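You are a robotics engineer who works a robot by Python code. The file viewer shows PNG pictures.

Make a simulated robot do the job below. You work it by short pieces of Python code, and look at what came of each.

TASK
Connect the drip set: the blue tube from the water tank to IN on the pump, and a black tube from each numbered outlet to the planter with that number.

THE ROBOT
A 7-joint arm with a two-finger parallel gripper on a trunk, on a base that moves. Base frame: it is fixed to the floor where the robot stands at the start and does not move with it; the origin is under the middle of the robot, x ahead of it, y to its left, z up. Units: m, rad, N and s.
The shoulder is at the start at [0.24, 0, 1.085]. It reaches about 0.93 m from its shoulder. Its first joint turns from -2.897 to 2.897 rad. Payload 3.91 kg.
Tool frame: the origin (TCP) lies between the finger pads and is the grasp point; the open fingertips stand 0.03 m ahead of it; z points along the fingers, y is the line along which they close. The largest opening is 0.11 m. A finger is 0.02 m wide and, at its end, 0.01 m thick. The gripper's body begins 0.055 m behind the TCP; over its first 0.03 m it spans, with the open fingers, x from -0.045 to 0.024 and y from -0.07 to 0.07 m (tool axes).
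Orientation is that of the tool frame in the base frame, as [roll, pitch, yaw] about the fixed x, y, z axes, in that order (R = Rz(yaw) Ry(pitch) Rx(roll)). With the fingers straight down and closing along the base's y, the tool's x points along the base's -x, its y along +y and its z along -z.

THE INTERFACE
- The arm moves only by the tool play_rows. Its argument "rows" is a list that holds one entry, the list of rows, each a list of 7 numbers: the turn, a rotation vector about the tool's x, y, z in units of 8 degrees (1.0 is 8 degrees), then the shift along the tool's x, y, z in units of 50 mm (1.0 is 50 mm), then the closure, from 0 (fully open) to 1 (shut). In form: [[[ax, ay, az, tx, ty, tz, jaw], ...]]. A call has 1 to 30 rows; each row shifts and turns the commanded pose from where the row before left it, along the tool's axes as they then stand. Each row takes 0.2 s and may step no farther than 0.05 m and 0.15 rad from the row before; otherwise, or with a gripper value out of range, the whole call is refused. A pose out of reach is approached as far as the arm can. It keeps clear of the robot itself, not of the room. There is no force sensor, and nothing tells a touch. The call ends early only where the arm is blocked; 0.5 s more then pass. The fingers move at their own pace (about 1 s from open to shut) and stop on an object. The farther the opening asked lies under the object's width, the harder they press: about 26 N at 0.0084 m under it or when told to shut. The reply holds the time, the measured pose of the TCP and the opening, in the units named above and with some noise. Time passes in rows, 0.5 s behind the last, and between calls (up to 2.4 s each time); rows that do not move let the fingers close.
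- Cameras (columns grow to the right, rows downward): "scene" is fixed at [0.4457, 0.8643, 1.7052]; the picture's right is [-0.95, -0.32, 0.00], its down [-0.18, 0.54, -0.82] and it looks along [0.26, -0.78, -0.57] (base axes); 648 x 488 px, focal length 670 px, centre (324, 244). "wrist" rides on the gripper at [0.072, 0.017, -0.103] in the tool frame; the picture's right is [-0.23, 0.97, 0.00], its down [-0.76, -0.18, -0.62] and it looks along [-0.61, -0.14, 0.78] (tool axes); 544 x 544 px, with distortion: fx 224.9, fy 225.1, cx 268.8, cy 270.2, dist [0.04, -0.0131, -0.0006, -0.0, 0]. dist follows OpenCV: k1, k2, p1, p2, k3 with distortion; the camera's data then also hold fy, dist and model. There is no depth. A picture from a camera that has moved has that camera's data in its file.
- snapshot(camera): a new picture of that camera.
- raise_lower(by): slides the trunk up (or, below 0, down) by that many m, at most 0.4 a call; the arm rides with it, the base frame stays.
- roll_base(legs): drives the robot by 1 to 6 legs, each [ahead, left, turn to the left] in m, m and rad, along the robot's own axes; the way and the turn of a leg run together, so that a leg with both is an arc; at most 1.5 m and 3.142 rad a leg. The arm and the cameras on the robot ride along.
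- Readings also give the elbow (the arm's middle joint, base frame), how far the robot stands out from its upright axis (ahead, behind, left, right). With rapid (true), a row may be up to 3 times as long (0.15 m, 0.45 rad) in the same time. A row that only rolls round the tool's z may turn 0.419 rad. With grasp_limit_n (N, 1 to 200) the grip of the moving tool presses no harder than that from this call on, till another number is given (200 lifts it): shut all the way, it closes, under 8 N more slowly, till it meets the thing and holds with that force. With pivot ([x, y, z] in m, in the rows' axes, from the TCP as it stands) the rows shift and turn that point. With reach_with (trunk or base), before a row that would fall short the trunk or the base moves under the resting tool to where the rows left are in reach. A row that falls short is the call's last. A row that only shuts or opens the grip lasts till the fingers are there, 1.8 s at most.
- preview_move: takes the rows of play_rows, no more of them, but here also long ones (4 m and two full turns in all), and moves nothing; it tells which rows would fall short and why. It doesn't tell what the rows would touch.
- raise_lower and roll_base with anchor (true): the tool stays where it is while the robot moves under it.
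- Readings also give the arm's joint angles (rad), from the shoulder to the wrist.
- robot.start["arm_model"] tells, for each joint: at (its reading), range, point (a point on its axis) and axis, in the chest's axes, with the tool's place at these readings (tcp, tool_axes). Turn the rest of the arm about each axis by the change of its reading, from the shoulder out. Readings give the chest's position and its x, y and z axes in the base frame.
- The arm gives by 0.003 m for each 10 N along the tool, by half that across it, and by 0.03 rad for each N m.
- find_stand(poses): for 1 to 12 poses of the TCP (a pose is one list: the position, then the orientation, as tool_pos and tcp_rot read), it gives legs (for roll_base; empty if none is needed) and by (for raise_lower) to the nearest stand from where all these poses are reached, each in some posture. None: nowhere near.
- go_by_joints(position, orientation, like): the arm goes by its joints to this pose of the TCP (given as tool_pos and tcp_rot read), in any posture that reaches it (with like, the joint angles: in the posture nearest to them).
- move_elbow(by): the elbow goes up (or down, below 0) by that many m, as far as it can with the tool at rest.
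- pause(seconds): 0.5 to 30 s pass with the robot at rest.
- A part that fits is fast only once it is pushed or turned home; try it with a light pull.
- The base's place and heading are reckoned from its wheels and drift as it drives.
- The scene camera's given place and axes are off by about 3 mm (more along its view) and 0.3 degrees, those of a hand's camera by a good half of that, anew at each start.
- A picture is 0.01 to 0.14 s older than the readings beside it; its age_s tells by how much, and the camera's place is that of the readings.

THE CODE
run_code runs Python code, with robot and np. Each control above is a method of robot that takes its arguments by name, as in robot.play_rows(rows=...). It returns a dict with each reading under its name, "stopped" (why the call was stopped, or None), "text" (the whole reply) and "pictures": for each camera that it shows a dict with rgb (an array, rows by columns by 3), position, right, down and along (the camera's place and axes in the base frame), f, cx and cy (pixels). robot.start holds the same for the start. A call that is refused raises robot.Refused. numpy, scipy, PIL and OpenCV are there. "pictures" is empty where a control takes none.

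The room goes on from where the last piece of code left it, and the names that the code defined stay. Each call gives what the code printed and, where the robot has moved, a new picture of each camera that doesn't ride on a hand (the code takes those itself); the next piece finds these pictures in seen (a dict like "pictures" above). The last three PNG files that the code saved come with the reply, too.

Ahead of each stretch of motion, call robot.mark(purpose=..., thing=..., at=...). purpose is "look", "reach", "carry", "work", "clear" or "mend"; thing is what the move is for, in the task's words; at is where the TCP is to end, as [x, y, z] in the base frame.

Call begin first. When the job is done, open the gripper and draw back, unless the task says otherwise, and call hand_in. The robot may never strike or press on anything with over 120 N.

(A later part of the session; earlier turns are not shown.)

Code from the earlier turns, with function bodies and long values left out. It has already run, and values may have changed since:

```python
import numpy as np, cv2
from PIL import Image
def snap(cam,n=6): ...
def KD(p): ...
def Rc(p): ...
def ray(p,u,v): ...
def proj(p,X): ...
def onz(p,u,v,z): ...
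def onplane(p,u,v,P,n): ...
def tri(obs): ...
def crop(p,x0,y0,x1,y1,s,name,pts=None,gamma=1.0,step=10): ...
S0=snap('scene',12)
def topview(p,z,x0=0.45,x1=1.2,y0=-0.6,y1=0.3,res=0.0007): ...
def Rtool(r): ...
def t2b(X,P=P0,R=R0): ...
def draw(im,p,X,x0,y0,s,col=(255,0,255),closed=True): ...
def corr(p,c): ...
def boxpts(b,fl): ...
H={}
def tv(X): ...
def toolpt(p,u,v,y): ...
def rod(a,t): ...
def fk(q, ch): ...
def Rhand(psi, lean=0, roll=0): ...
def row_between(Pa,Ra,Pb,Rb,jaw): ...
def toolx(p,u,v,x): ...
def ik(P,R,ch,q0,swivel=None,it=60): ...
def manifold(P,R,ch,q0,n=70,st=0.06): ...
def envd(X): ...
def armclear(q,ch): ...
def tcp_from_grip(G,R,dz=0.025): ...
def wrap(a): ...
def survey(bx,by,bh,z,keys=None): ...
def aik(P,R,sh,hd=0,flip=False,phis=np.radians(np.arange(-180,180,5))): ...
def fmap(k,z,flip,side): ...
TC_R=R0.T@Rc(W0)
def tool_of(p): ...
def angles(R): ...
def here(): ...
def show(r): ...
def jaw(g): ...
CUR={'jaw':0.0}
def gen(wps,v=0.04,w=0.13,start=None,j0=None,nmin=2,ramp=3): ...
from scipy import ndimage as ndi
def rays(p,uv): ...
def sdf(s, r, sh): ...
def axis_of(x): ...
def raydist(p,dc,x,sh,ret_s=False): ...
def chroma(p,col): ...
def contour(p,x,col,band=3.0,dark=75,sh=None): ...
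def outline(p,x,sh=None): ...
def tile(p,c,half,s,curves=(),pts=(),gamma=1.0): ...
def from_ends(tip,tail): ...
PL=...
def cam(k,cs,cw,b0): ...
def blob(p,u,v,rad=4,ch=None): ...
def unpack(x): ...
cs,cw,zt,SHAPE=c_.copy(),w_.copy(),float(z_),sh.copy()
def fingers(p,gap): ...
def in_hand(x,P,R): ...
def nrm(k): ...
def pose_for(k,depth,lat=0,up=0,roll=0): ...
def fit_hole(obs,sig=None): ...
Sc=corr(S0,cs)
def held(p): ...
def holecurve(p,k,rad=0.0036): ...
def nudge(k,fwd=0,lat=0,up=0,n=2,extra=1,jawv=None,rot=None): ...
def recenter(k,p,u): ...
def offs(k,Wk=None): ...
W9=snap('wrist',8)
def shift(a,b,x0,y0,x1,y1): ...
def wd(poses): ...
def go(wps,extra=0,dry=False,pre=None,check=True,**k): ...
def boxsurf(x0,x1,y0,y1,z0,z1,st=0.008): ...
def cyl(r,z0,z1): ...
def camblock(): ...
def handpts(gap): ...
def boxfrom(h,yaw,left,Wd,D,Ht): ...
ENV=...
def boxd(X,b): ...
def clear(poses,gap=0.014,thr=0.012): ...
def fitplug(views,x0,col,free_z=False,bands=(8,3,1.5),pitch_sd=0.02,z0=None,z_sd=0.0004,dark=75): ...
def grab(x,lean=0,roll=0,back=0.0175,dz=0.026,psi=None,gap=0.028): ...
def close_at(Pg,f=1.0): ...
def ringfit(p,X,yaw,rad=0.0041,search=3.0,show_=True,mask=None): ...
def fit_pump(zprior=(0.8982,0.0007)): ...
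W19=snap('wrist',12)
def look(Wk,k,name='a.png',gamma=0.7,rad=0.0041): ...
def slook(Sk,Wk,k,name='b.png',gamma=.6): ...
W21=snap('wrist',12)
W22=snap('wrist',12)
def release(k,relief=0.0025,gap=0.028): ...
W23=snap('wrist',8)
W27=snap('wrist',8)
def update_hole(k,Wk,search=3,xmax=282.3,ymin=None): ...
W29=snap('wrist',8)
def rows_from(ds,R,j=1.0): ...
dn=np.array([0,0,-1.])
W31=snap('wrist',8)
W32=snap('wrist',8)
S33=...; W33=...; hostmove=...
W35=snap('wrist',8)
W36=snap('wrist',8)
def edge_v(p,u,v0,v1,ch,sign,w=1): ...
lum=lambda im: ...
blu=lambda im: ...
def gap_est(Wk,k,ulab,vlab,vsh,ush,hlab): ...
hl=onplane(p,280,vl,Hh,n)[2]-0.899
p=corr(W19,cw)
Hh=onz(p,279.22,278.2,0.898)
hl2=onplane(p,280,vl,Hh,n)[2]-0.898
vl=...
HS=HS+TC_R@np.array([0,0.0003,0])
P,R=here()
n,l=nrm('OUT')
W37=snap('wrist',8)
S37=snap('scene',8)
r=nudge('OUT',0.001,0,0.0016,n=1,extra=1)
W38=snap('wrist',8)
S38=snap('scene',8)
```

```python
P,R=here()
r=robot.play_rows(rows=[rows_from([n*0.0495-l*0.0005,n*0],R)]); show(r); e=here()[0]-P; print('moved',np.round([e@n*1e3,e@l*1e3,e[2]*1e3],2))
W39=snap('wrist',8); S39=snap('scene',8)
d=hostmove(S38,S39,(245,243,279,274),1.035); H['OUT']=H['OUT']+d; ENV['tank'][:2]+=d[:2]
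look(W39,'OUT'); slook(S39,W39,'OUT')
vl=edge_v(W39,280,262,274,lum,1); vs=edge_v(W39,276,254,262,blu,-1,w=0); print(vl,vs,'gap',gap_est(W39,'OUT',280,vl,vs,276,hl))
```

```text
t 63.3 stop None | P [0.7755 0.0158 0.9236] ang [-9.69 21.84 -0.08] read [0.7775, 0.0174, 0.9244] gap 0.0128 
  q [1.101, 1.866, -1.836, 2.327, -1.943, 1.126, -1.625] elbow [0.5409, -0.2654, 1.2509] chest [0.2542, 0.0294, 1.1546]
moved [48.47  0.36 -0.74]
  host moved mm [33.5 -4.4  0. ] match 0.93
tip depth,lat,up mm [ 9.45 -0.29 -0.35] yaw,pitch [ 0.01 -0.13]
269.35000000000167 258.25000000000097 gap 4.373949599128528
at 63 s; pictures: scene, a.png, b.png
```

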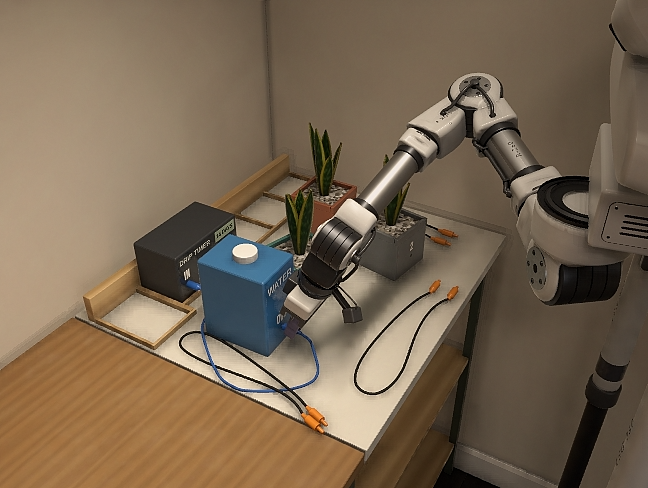

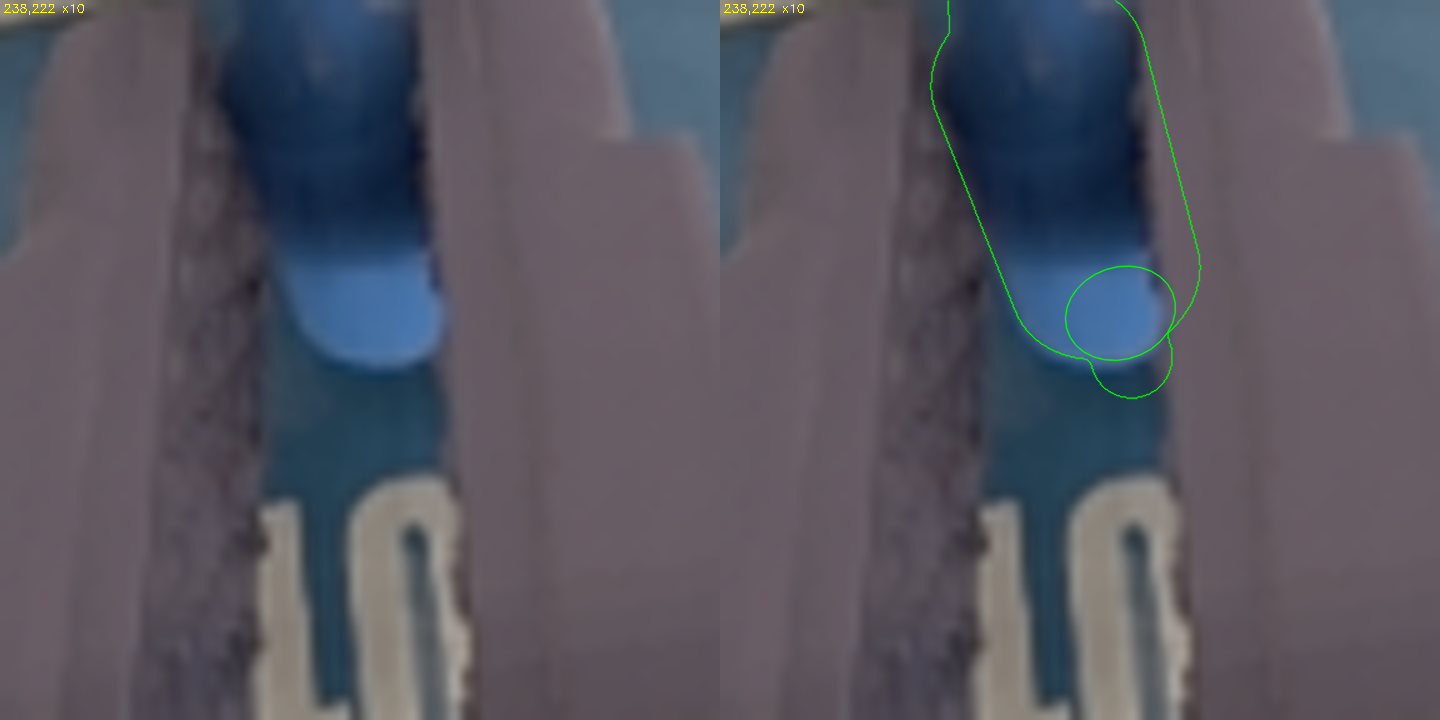

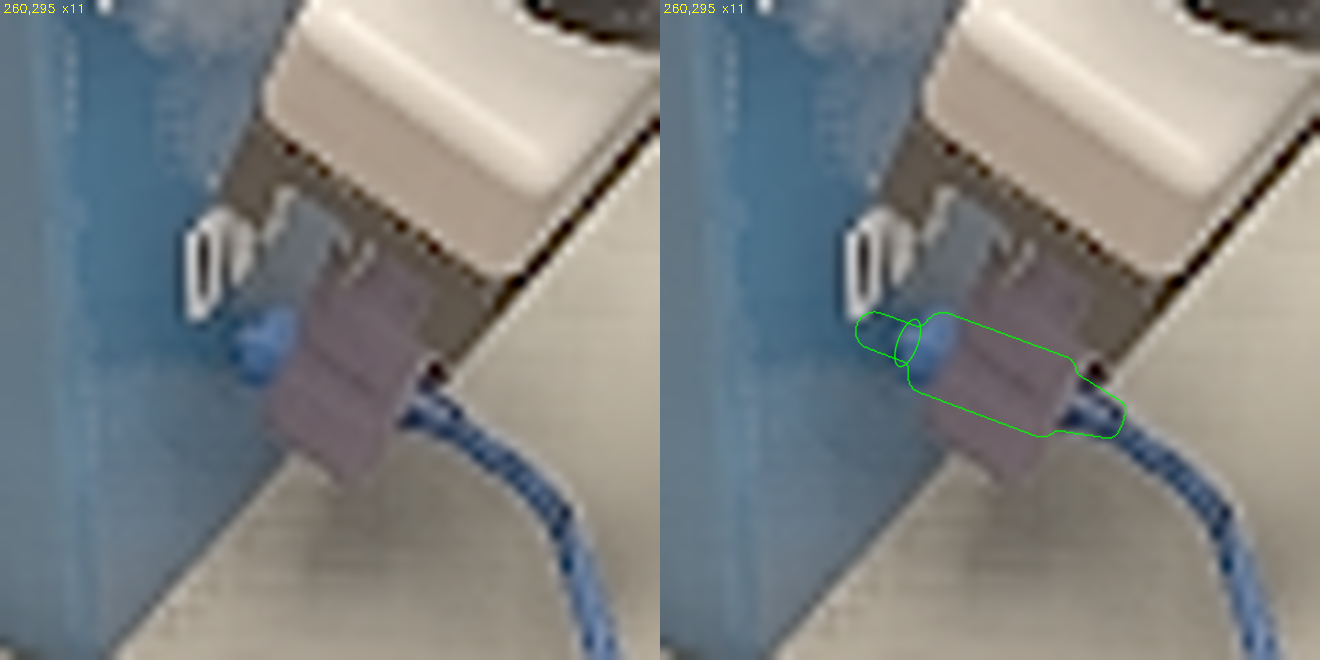

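```python
S40=snap('scene',16)
def handlines(p,P,R):
    b=[[-.045,.015,-.059],[-.027,.015,-.059],[-.027,.015,-.094],[-.045,.015,-.094]]
    return [proj(p,t2b(b,P,R))]
ts=[]
for Sk,Wk,dx in [(S33,W33,0.025),(S40,W39,0.043)]:
    s=corr(Sk,cs); P,R=tool_of(Wk); c=proj(s,P+R@[-.02,0,-.04])[0]
    h=np.array([0.7646,0.017,0.899])+n*dx; ln=[h+l*0.015+[0,0,z] for z in(-0.04,0.128)]
    ts.append(tile(s,c,42,9,handlines(s,P,R)+[proj(s,ln)],gamma=.6))
Image.fromarray(np.hstack(ts)).save('a.png')
crop(S40,160,220,380,450,6,'b.png',gamma=.8)
```

```text
at 63 s; pictures: a.png, b.png
```

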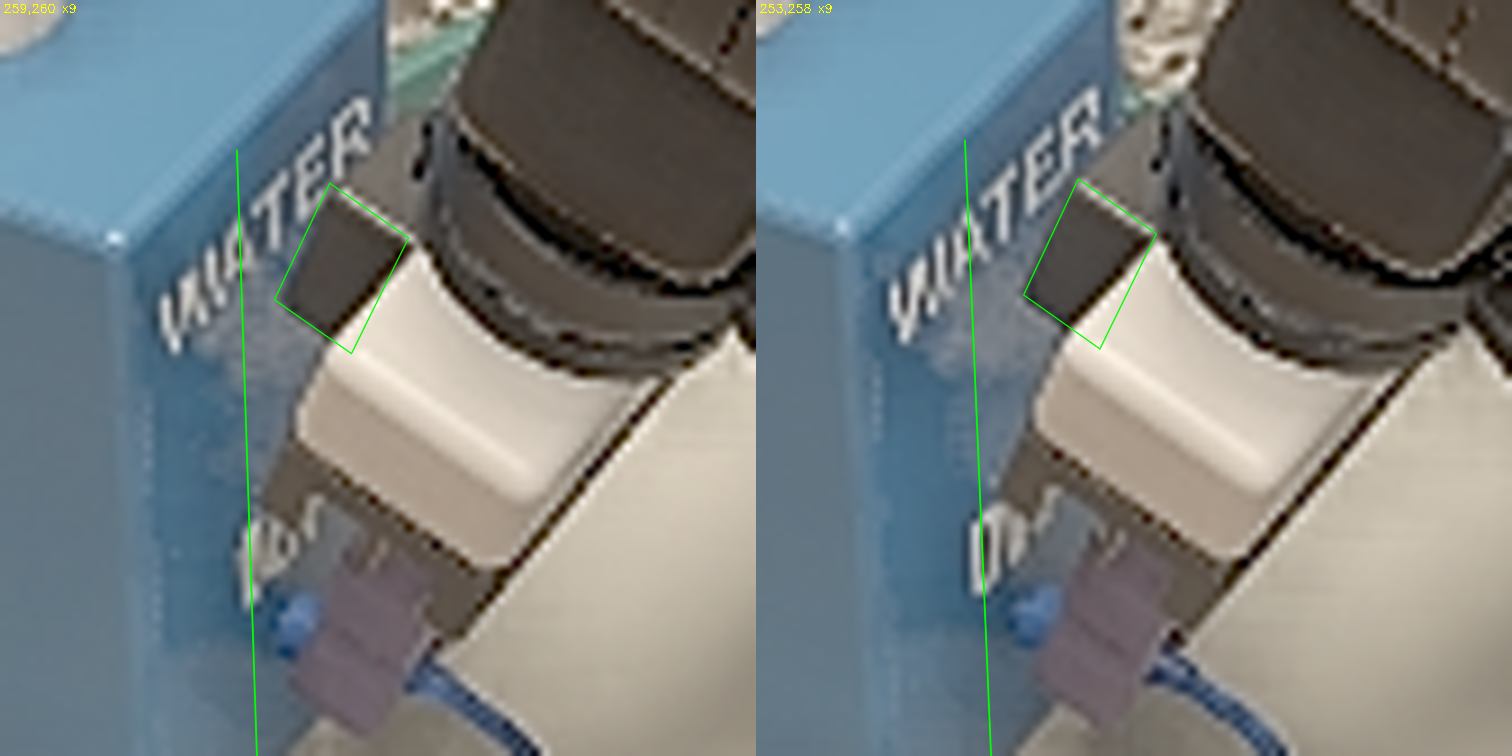

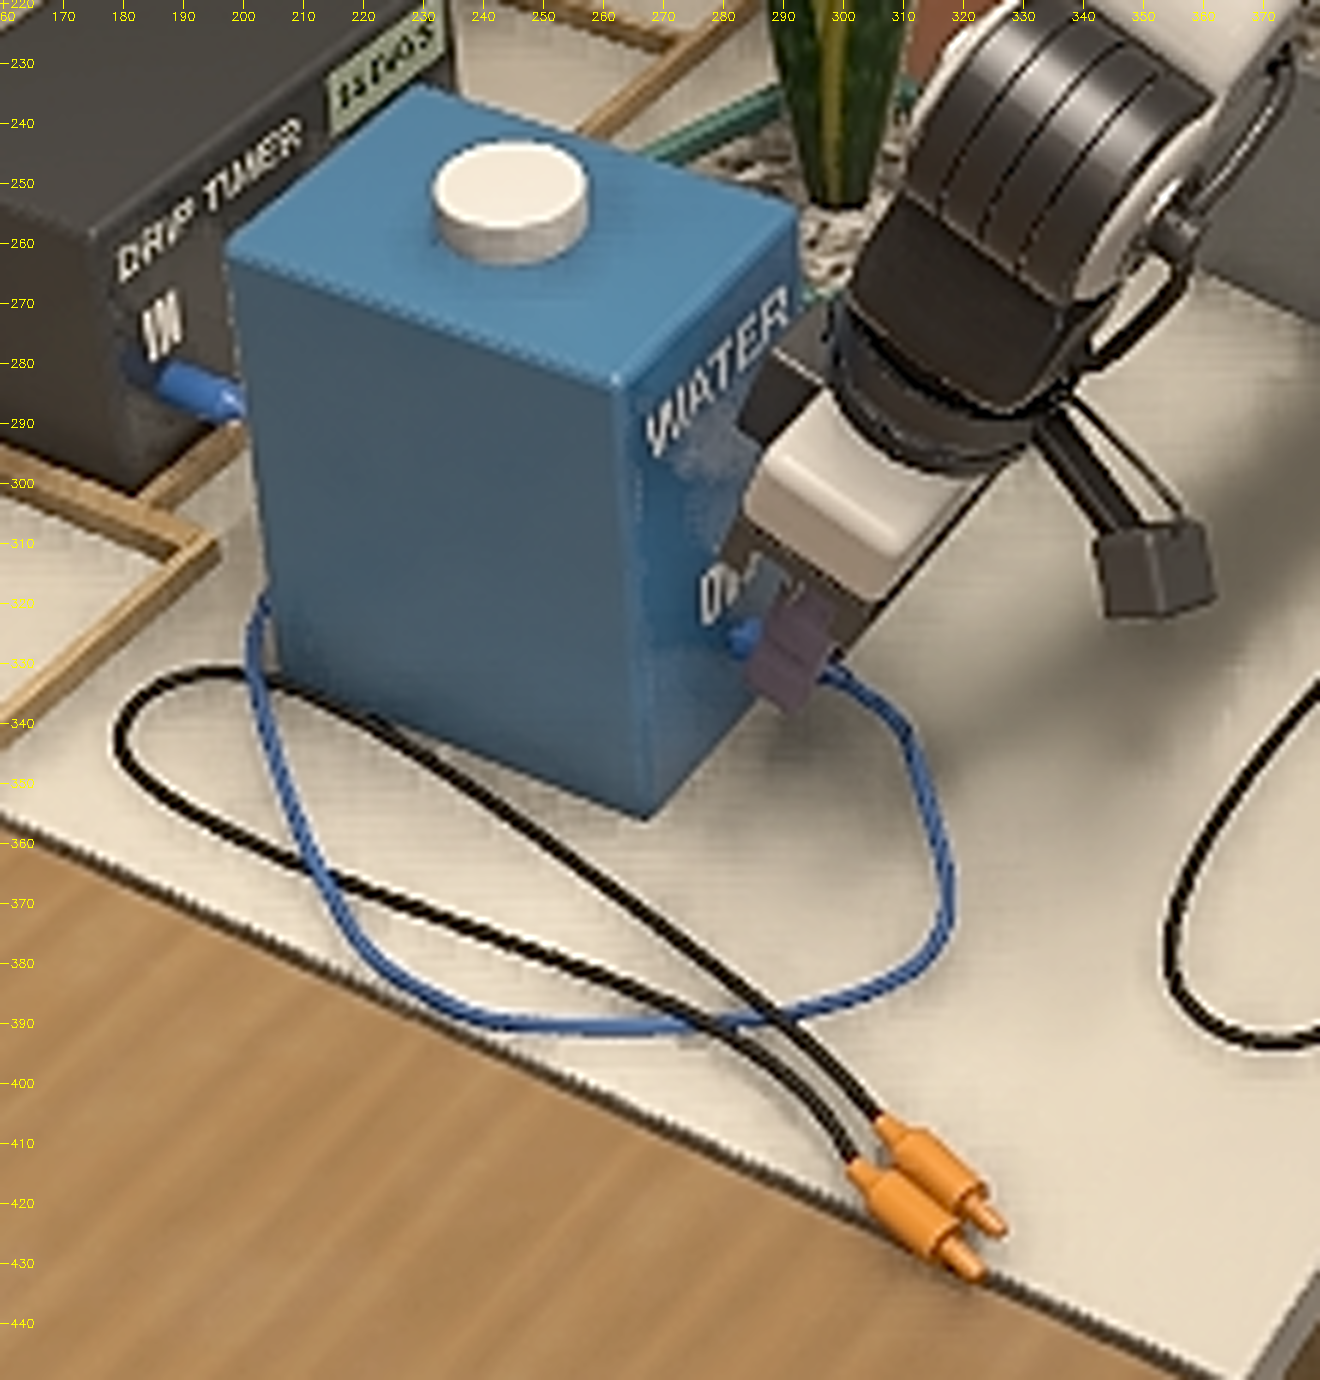

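```python
r=nudge('OUT',-0.0085,0,0.0003,n=2,extra=1)
W41=snap('wrist',8); S41=snap('scene',8); hostmove(S40,S41,(228,237,262,268),1.035)
look(W41,'OUT'); slook(S41,W41,'OUT')
vl=edge_v(W41,280,266,280,lum,1); vs=edge_v(W41,274,254,262,blu,-1,w=0); print(vl,vs,'gap',gap_est(W41,'OUT',280,vl,vs,276,hl))
vl=edge_v(W32,280,266,280,lum,1); vs=edge_v(W32,274,254,262,blu,-1,w=0); print('before jab 1',vl,vs,'gap',gap_est(W32,'OUT',280,vl,vs,276,hl))
```

```text
t 64.4 stop None | P [0.769  0.0161 0.9225] ang [-9.76 21.93 -0.1 ] read [0.7702, 0.017, 0.9236] gap 0.0128 
  q [1.11, 1.869, -1.838, 2.349, -1.953, 1.129, -1.609] elbow [0.5398, -0.2654, 1.2524] chest [0.2538, 0.0294, 1.1546]
  asked [-8.5  0.   0.3] moved [-6.4  -0.75 -1.12] rot [-0.04 -0.09 -0.06]
  host moved mm [0.2 0.  0. ] match 1.00
tip depth,lat,up mm [ 3.09 -1.09 -1.41] yaw,pitch [-0.06 -0.04]
274.4000000000019 257.65000000000083 gap 12.52976352276626
before jab 1 274.4000000000019 258.450000000001 gap 11.412662204855412
at 64 s; pictures: scene, a.png, b.png
```

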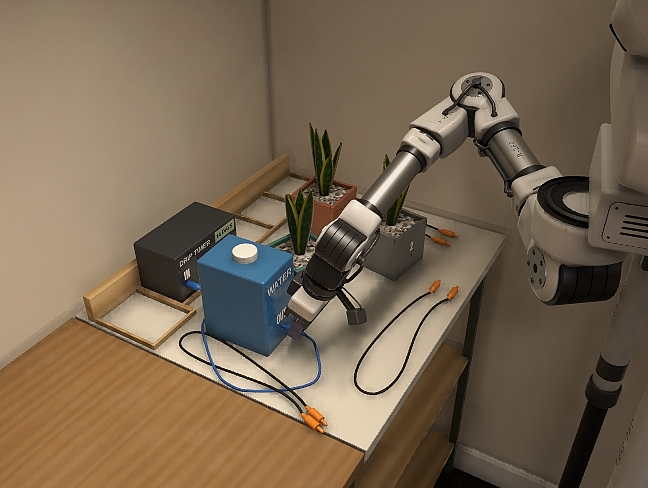

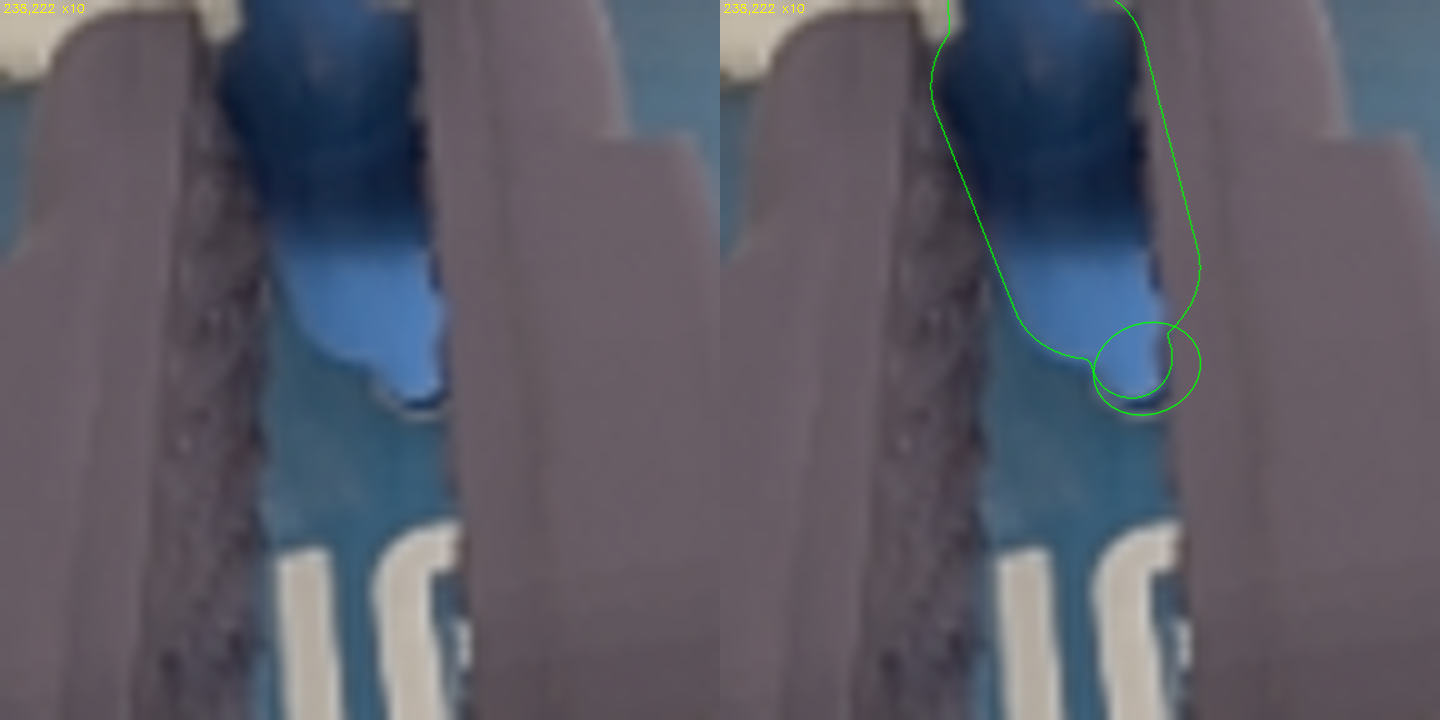

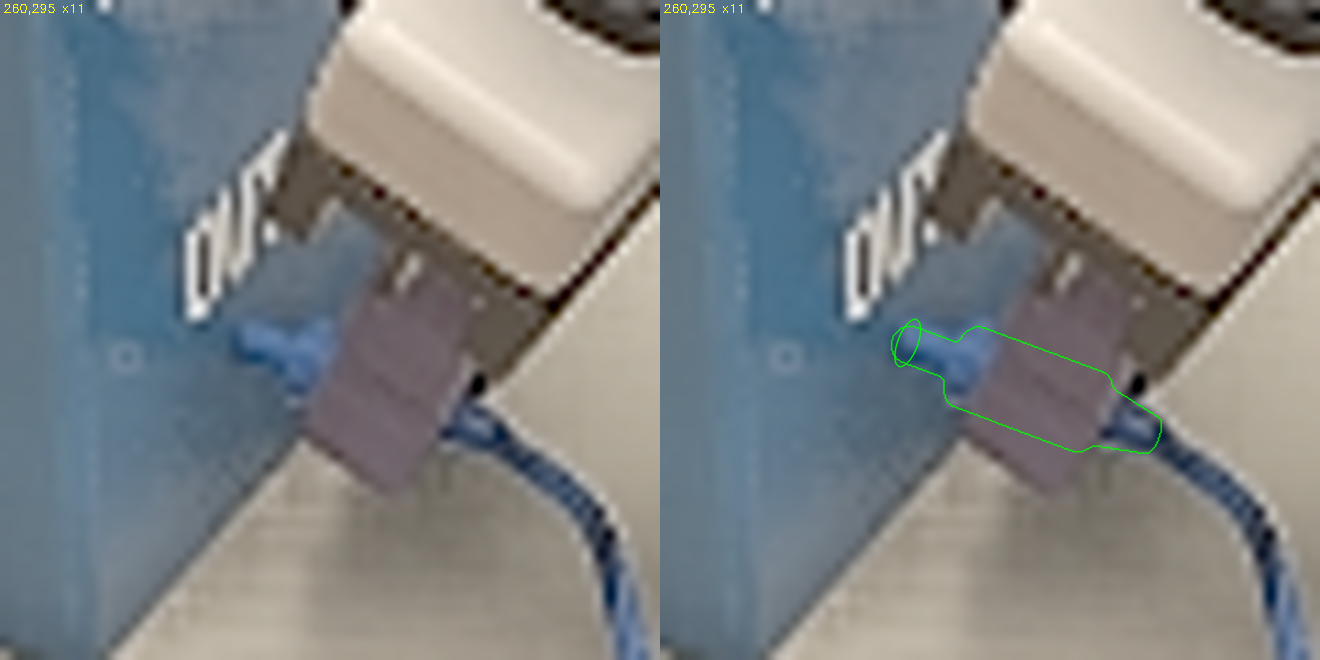

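```python
P,R=here()
robot.mark(purpose='work',thing='blue tube',at=[float(i) for i in P+n*0.036])
r=robot.play_rows(rows=[rows_from([n*0.038,n*0],R)]); show(r); e=here()[0]-P; print('moved',np.round([e@n*1e3,e@l*1e3,e[2]*1e3],2))
W42=snap('wrist',8); S42=snap('scene',8)
d=hostmove(S41,S42,(228,237,262,268),1.035); H['OUT']=H['OUT']+d; ENV['tank'][:2]+=d[:2]
look(W42,'OUT'); slook(S42,W42,'OUT')
vl=edge_v(W42,280,262,274,lum,1); vs=edge_v(W42,276,254,262,blu,-1,w=0); print(vl,vs,'gap',gap_est(W42,'OUT',280,vl,vs,276,hl))
```

```text
t 65.0 stop None | P [0.8057 0.0097 0.9246] ang [-9.57 21.55 -0.08] read [0.805, 0.0104, 0.9237] gap 0.0128 
  q [1.073, 1.861, -1.841, 2.231, -1.899, 1.105, -1.702] elbow [0.5515, -0.2596, 1.2498] chest [0.2536, 0.0295, 1.1546]
moved [37.22 -0.11  2.1 ]
  host moved mm [23.1 -3.4  0. ] match 0.91
tip depth,lat,up mm [16.78 -1.57  0.41] yaw,pitch [ 0.12 -0.42]
265.65000000000083 258.10000000000093 gap -0.373261103965511
at 65 s; pictures: scene, a.png, b.png
```

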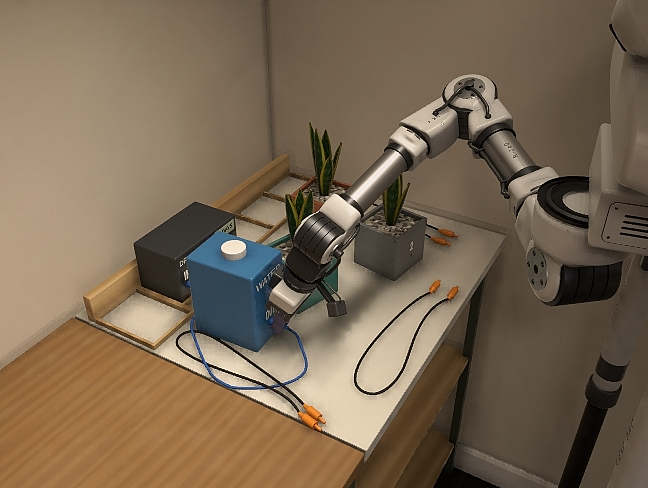

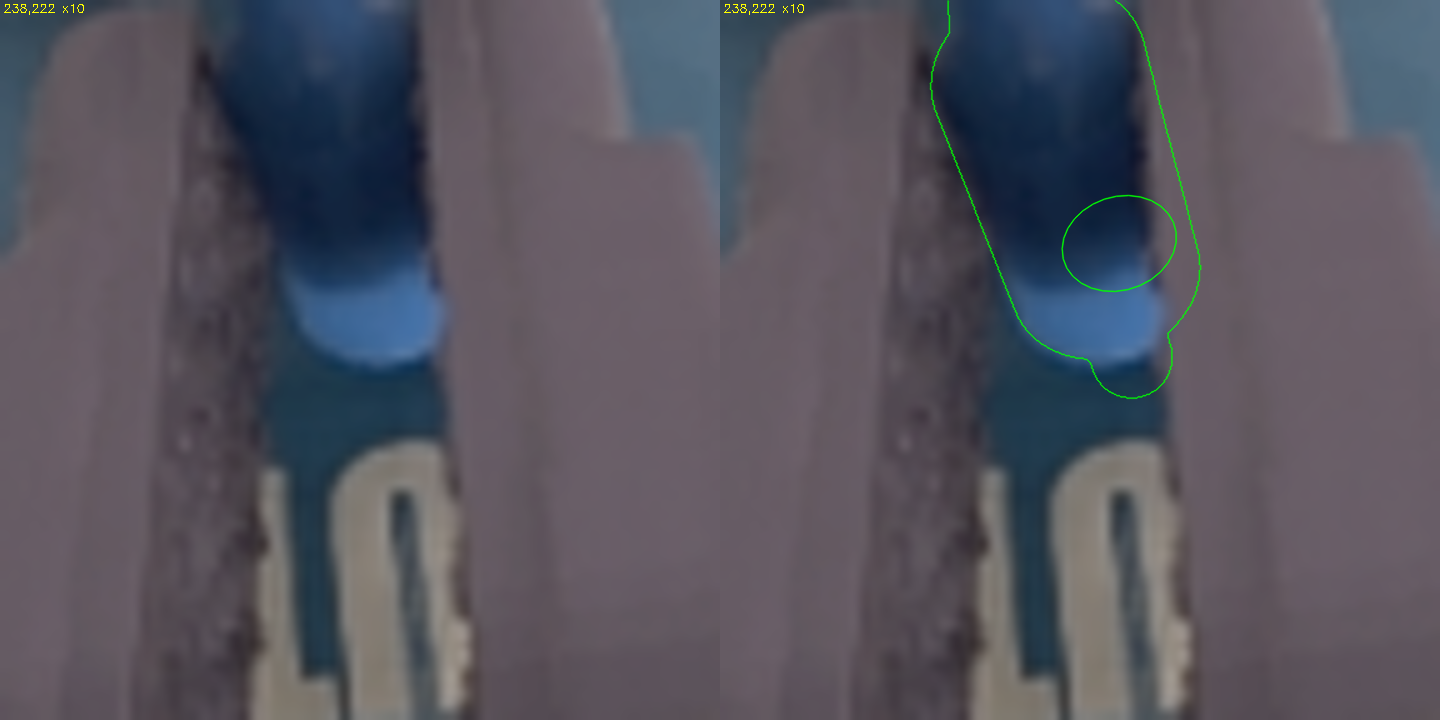

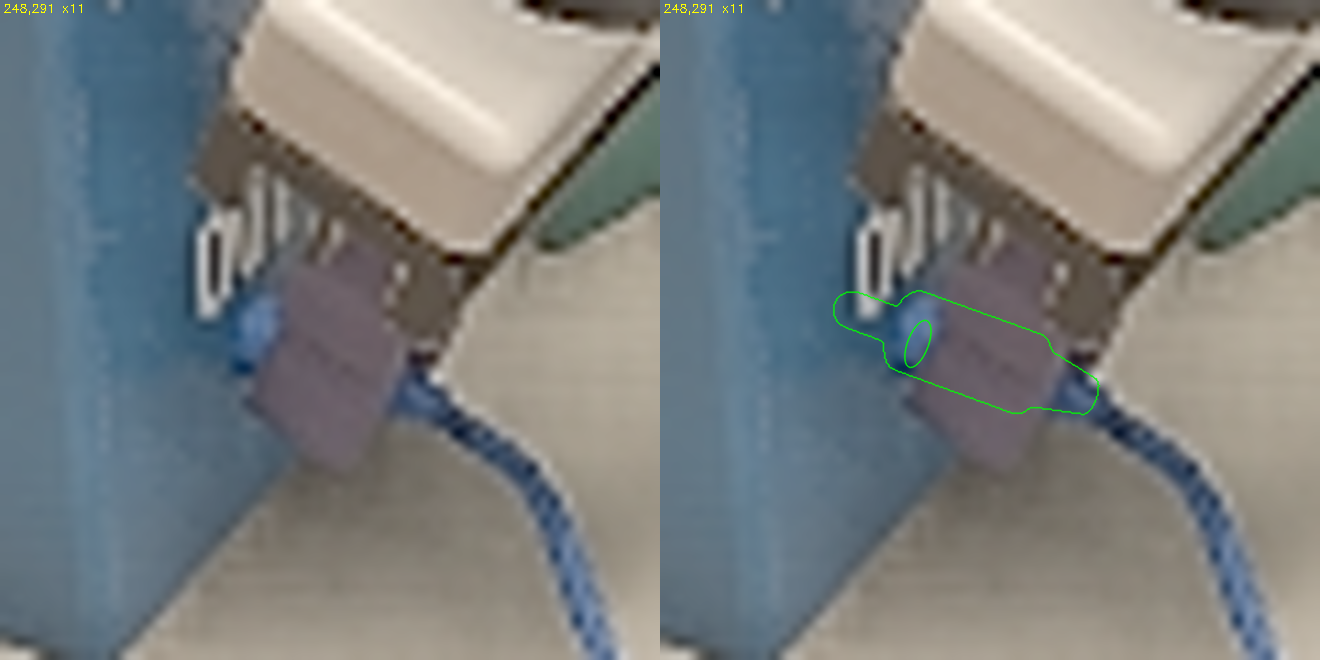

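```python
def tankgap(Wk):
    vl=edge_v(Wk,280,262,274,lum,1); vs=edge_v(Wk,276,254,262,blu,-1,w=0); g=gap_est(Wk,'OUT',280,vl,vs,276,hl); print('  label',round(vl,2),round(vs,2),'gap',round(g,2)); return g
def capbox(S):
    c=proj(Sc,[[ENV['tank'][0]+0.0592,ENV['tank'][1]-0.0608,1.035]])[0].astype(int); return (c[0]-17,c[1]-15,c[0]+17,c[1]+16)
print(capbox(S42))
robot.mark(purpose='work',thing='blue tube',at=[float(i) for i in here()[0]-n*0.006])
r=nudge('OUT',-0.012,0.0,0,n=4,extra=0)
W43=snap('wrist',8); S43=snap('scene',6); d=hostmove(S42,S43,capbox(S42),1.035); H['OUT']=H['OUT']+d; ENV['tank'][:2]+=d[:2]; tankgap(W43)
```

```text
(np.int64(216), np.int64(234), np.int64(250), np.int64(265))
t 66.2 stop None | P [0.7973 0.0099 0.9255] ang [-9.76 22.38 -0.18] read [0.7981, 0.0106, 0.9243] gap 0.0128 
  q [1.087, 1.848, -1.841, 2.265, -1.941, 1.119, -1.669] elbow [0.5465, -0.2599, 1.2459] chest [0.2539, 0.0307, 1.1572]
  asked [-12.   0.   0.] moved [-8.28 -1.22  0.95] rot [-0.23 -0.79 -0.18]
  host moved mm [-6.2  0.5  0. ] match 0.97
  label 266.5 257.65 gap 1.28
at 66 s; pictures: scene
```

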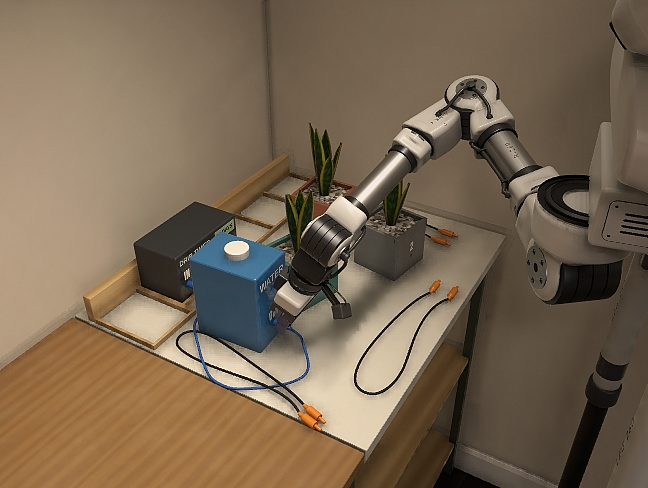

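```python
r=nudge('OUT',0.0075,0.0,0,n=3,extra=1)
W44=snap('wrist',8); S44=snap('scene',6); d=hostmove(S43,S44,capbox(S43),1.035); H['OUT']=H['OUT']+d; ENV['tank'][:2]+=d[:2]; tankgap(W44)
Image.fromarray(np.hstack([tile(w,(274,256),26,9,gamma=.7) for w in (W42,W43,W44)])).save('a.png')
```

```text
t 67.4 stop None | P [0.8007 0.0092 0.9234] ang [-9.8  21.64 -0.07] read [0.7993, 0.0112, 0.9236] gap 0.0128 
  q [1.08, 1.848, -1.84, 2.246, -1.916, 1.119, -1.688] elbow [0.5477, -0.2626, 1.2432] chest [0.2534, 0.0307, 1.1572]
  asked [7.5 0.  0. ] moved [ 3.41 -0.13 -2.08] rot [ 0.23  0.7  -0.04]
  host moved mm [ 2.  -0.1  0. ] match 0.97
  label 266.35 257.65 gap 1.14
at 67 s; pictures: scene, a.png
```

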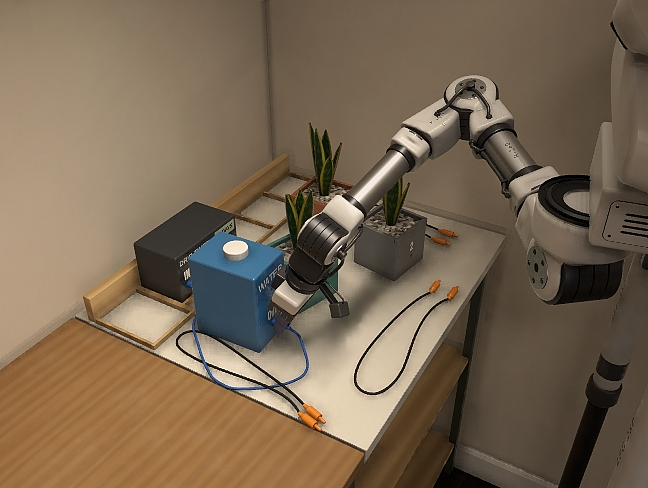

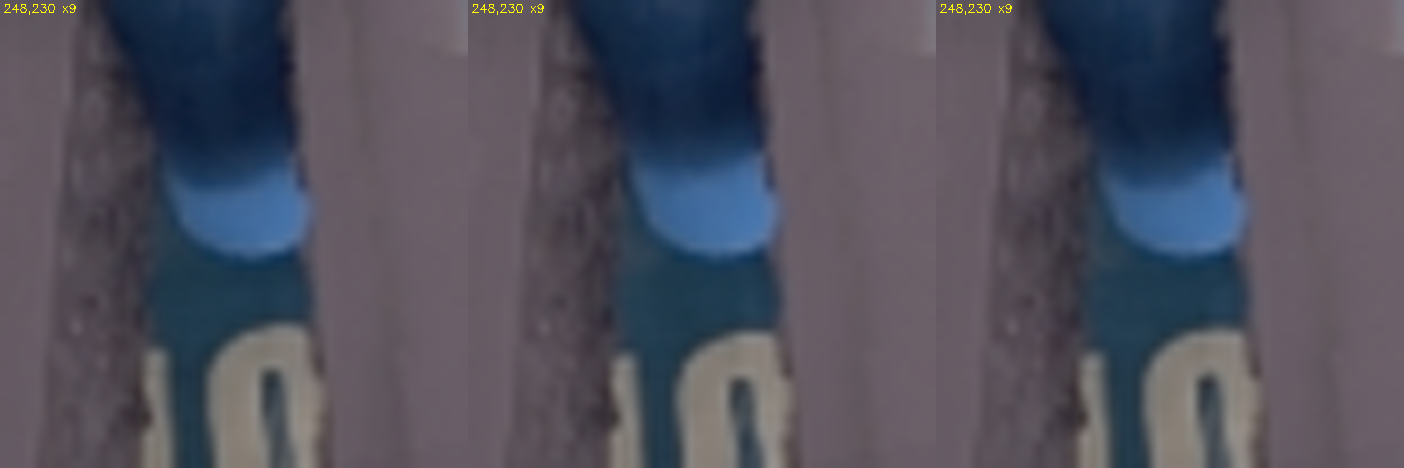

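```python
P,R=here()
robot.mark(purpose='mend',thing='water tank',at=[float(i) for i in P-n*0.07])
r=robot.play_rows(rows=[rows_from([-n*0.003-dn*0.0025,-n*0.002]+[-n*0.003]+[-n*0.004]*8,R)]); show(r); e=here()[0]-P; print('moved',np.round([e@n*1e3,e@l*1e3,e[2]*1e3],2))
W45=snap('wrist',8); S45=snap('scene',6); d=hostmove(S44,S45,capbox(S44),1.035); H['OUT']=H['OUT']+d; ENV['tank'][:2]+=d[:2]; tankgap(W45)
Image.fromarray(np.hstack([tile(w,(274,256),26,9,gamma=.7) for w in (W42,W44,W45)])).save('a.png')
```

```text
t 69.9 stop None | P [0.7644 0.0165 0.925 ] ang [-9.88 22.18 -0.16] read [0.7658, 0.0179, 0.9248] gap 0.0128 
  q [1.117, 1.864, -1.834, 2.365, -1.965, 1.14, -1.595] elbow [0.5376, -0.2679, 1.2511] chest [0.2541, 0.0307, 1.1571]
moved [-36.94   1.05   1.61]
  host moved mm [-32.2   5.3   0. ] match 0.94
  label 265.45 256.65 gap 1.25
at 70 s; pictures: scene, a.png
```

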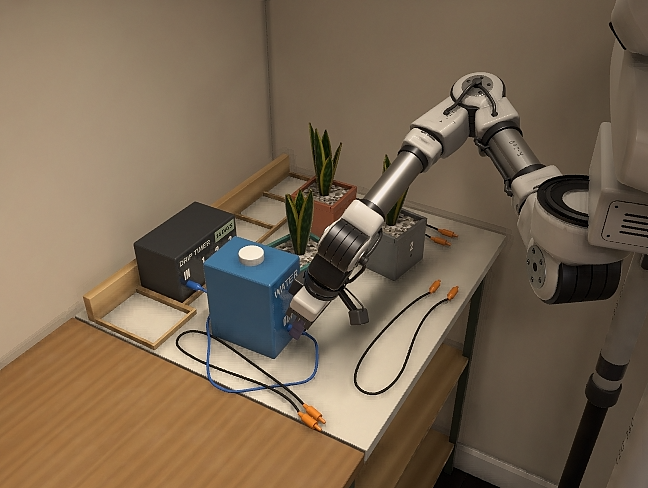

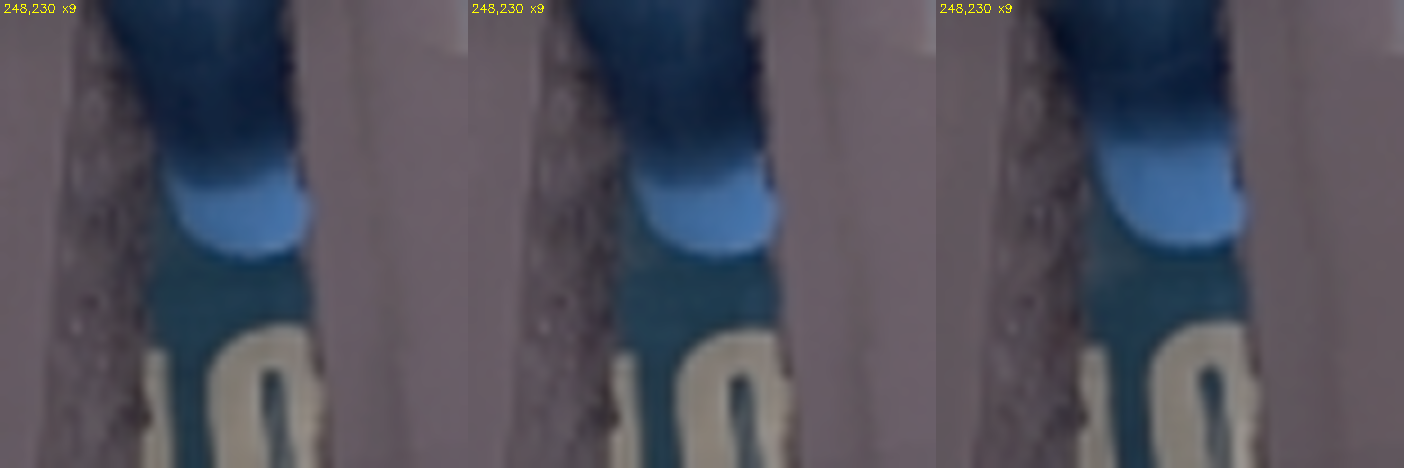

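```python
P,R=here()
r=robot.play_rows(rows=[rows_from([-n*0.004]*5+[dn*0.0025,n*0],R)]); show(r)
W46=snap('wrist',8); S46=snap('scene',6); d=hostmove(S45,S46,capbox(S45),1.035); H['OUT']=H['OUT']+d; ENV['tank'][:2]+=d[:2]; g=tankgap(W46)
P,R=here(); robot.mark(purpose='work',thing='blue tube',at=[float(i) for i in P+n*0.045])
r=robot.play_rows(rows=[rows_from([n*0.0499,n*0],R)]); show(r); e=here()[0]-P; print('moved',np.round([e@n*1e3,e@l*1e3,e[2]*1e3],2))
W47=snap('wrist',8); S47=snap('scene',6); d=hostmove(S46,S47,capbox(S46),1.035); H['OUT']=H['OUT']+d; ENV['tank'][:2]+=d[:2]; g=tankgap(W47)
Image.fromarray(np.hstack([tile(w,(274,256),26,9,gamma=.7) for w in (W42,W46,W47)])).save('a.png')
```

```text
t 71.4 stop None | P [0.745  0.0199 0.925 ] ang [-9.68 22.49 -0.08] read [0.7464, 0.0204, 0.9243] gap 0.0128 
  q [1.134, 1.869, -1.834, 2.428, -1.995, 1.152, -1.546] elbow [0.5304, -0.2698, 1.256] chest [0.2538, 0.0307, 1.1573]
  host moved mm [-19.1   3.1   0. ] match 0.95
  label 265.55 256.6 gap 1.43
t 72.0 stop None | P [0.7913 0.0131 0.9248] ang [-9.75 21.95 -0.15] read [0.7916, 0.0142, 0.9239] gap 0.0128 
  q [1.084, 1.859, -1.843, 2.276, -1.929, 1.115, -1.66] elbow [0.5461, -0.2635, 1.2507] chest [0.253, 0.0297, 1.1569]
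moved [46.8   1.1  -0.17]
  host moved mm [42.3 -5.8  0. ] match 0.90
  label 265.3 257.5 gap -0.07
at 72 s; pictures: scene, a.png
```

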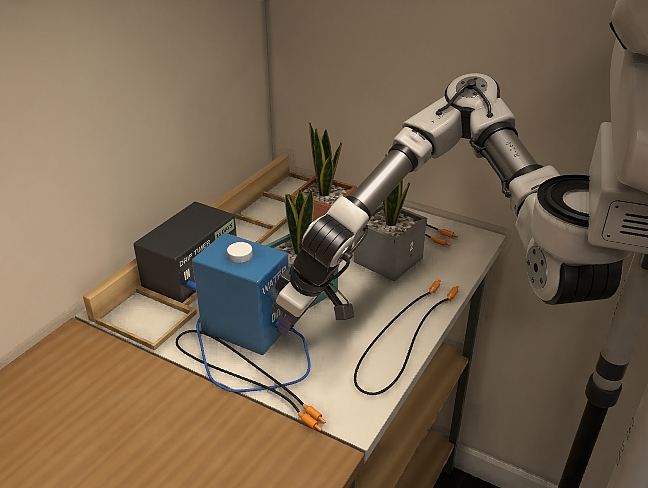

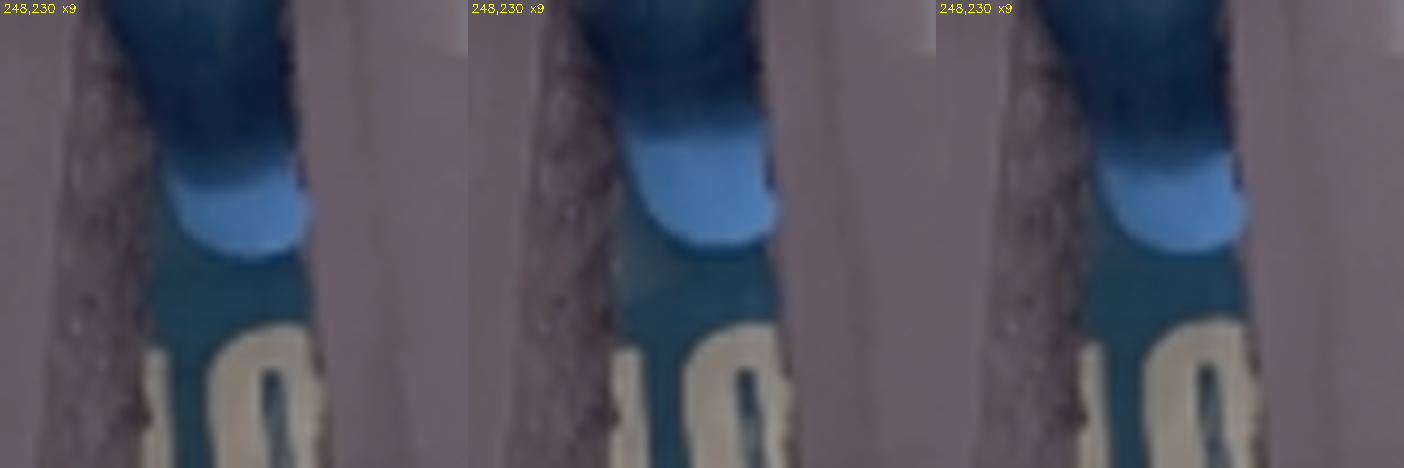

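```python
P,R=here()
robot.mark(purpose='mend',thing='water tank',at=[float(i) for i in P-n*0.053])
r=robot.play_rows(rows=[rows_from([-n*0.003-dn*0.003,-n*0.0015,-n*0.002,-n*0.003]+[-n*0.004]*3,R)]); show(r)
W48=snap('wrist',8); S48=snap('scene',6); d=hostmove(S47,S48,capbox(S47),1.035); H['OUT']=H['OUT']+d; ENV['tank'][:2]+=d[:2]; g=tankgap(W48)
if g<0.6:
    r=robot.play_rows(rows=[rows_from([-n*0.002,-n*0.003]+[-n*0.004]*8,R)]); show(r)
    W49=snap('wrist',8); S49=snap('scene',6); d=hostmove(S48,S49,capbox(S48),1.035); H['OUT']=H['OUT']+d; ENV['tank'][:2]+=d[:2]; g=tankgap(W49)
    hostmove(S0,S49,(250,243,284,274),1.035)
    Image.fromarray(np.hstack([tile(w,(274,256),26,9,gamma=.7) for w in (W47,W48,W49)])).save('a.png')
```

```text
t 73.8 stop None | P [0.7739 0.0162 0.9265] ang [-9.79 22.04 -0.11] read [0.7736, 0.0173, 0.9253] gap 0.0128 
  q [1.107, 1.869, -1.838, 2.339, -1.948, 1.126, -1.616] elbow [0.5391, -0.2664, 1.2541] chest [0.254, 0.03, 1.1573]
  host moved mm [-16.5   2.    0. ] match 0.92
  label 264.4 256.55 gap 0.01
t 76.0 stop None | P [0.7374 0.0214 0.9258] ang [-9.75 22.17 -0.01] read [0.7383, 0.0215, 0.9267] gap 0.0128 
  q [1.143, 1.871, -1.829, 2.45, -1.991, 1.159, -1.536] elbow [0.5287, -0.2708, 1.2542] chest [0.2541, 0.0299, 1.1568]
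  host moved mm [-34.2   5.1   0. ] match 0.92
  label 264.55 256.45 gap 0.33
  host moved mm [1.9 0.3 0. ] match 0.97
at 76 s; pictures: scene, a.png
```

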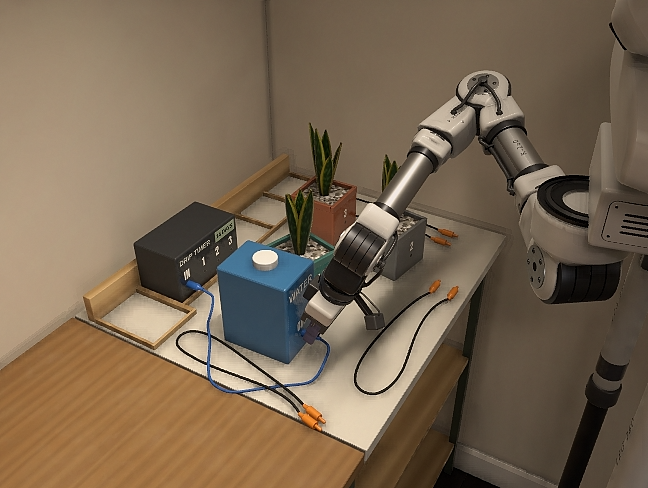

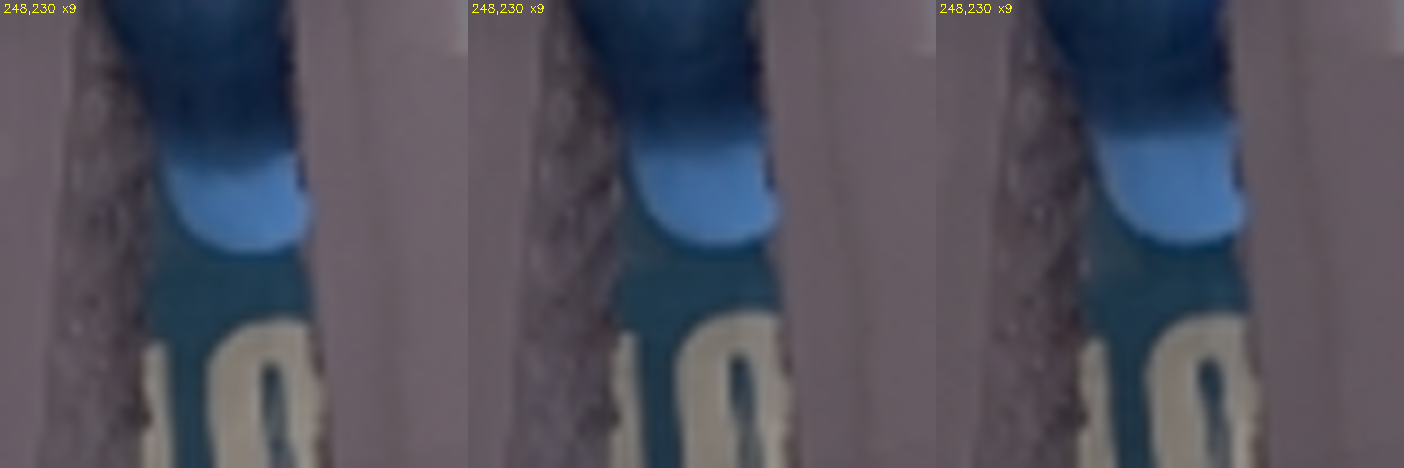

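```python
P,R=here(); j=jaw(0.028)
robot.mark(purpose='clear',thing='blue tube',at=[float(i) for i in P-R[:,2]*0.03])
r=robot.play_rows(rows=[rows_from([n*0.0035+dn*0.0025],R)+[[0,0,0,0,0,0,j]]]); CUR['jaw']=j; show(r)
W50=snap('wrist',8); S50=snap('scene',8)
xB2=fitplug([corr(S50,cs)],PL['B2'],'o',bands=(2,1.5),dark=60); print(xB2-PL['B2'])
Pg,A=grab(PL['B2'],0,0); Rg=Rhand(*A); Ph=Pg+[0,0,0.03]
P,R=here()
wp=[(P-R[:,2]*0.03,(-10,21,0),j),([0.665,-0.09,0.965],(-55,9,0),j),(Ph+[0.004,0.012,0.008],(A[0]+4,0,0),j),(Ph,A,j)]
rows,poses=go(wp,dry=True); clear(poses+[(Pg,Rg)],0.028)
Image.fromarray(tile(W50,(274,250),45,8,gamma=.7)).save('b.png')
```

```text
t 76.9 stop None | P [0.7383 0.0212 0.9248] ang [-9.77 21.77 -0.29] read [0.7386, 0.0227, 0.9236] gap 0.0277 
  q [1.136, 1.869, -1.834, 2.443, -1.984, 1.161, -1.541] elbow [0.5289, -0.27, 1.2543] chest [0.2544, 0.0286, 1.156]
  plug [ 0.5696 -0.2504  0.8658] [-103.   -1.] cost 5.2 [39]
[-0.0001  0.0001 -0.     -0.0026 -0.007 ]
17 rows every row is in reach [0.31, 0.303, 0.294, 0.294, 0.295, 0.299, 0.302, 0.306, 0.309, 0.31, 0.312, 0.315, 0.32, 0.328, 0.336, 0.342, 0.345]
  clearance: all > 0.012
at 77 s; pictures: scene, a.png, b.png
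```

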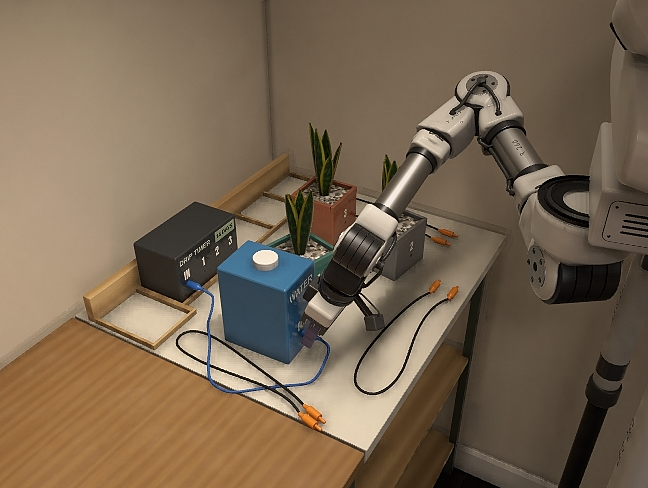

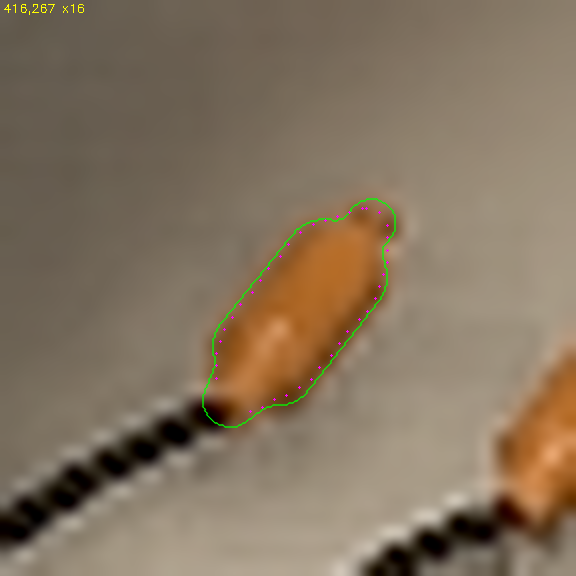

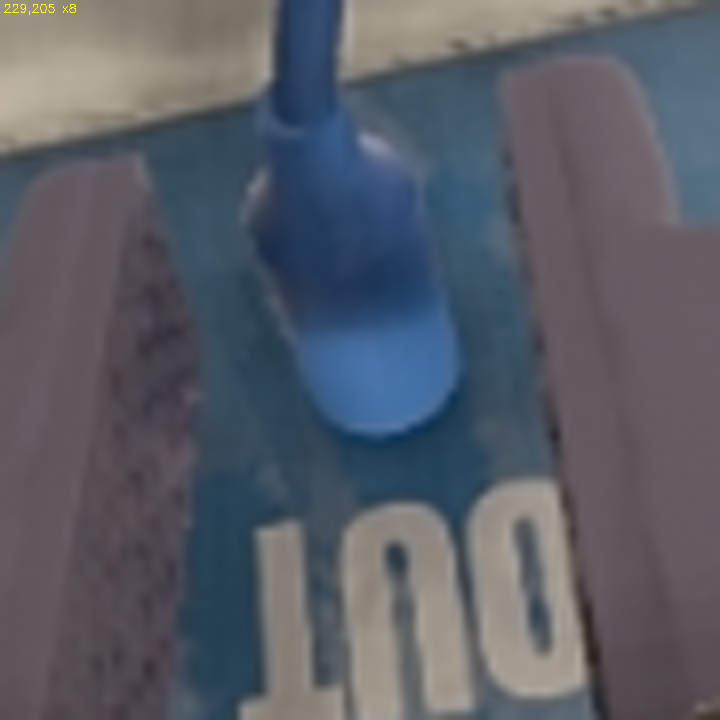

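```python
robot.mark(purpose='reach',thing='black tube for planter 2',at=[float(i) for i in Pg])
r=go(wp)
W51=snap('wrist',8); S51=snap('scene',8); w51=corr(W51,cw)
xb=fitplug([w51],PL['B2'],'o')
Image.fromarray(W51['rgb'][:400]).resize((1088,800),Image.BICUBIC).save('b.png')
Image.fromarray(np.hstack([tile(S51,(309,335),20,14,gamma=.7),tile(S51,(194,285),20,14,gamma=.7)])).save('c.png')
print(proj(w51,[H['h2'],H['h3']]))
```

```text
t 80.7 stop None | P [ 0.5736 -0.231   0.9196] ang [-102.82   -0.48    0.13] read [0.573, -0.2311, 0.9196] gap 0.0277 
  q [2.016, 1.801, -1.758, 2.346, -1.527, 1.272, -1.044] elbow [0.2305, -0.3023, 1.2298] chest [0.2537, 0.0301, 1.1529]
  n 17 err mm [-0.0938  2.4418 -2.3452] deg [ 0.4367 -0.2329  0.0456]
  plug [ 0.569  -0.2469  0.8642] [-103.1   -0.7] cost 17.1 [155]
[[385.0347 266.743 ]
 [655.9437 265.5963]]
at 81 s; pictures: scene, a.png, b.png, c.png
```

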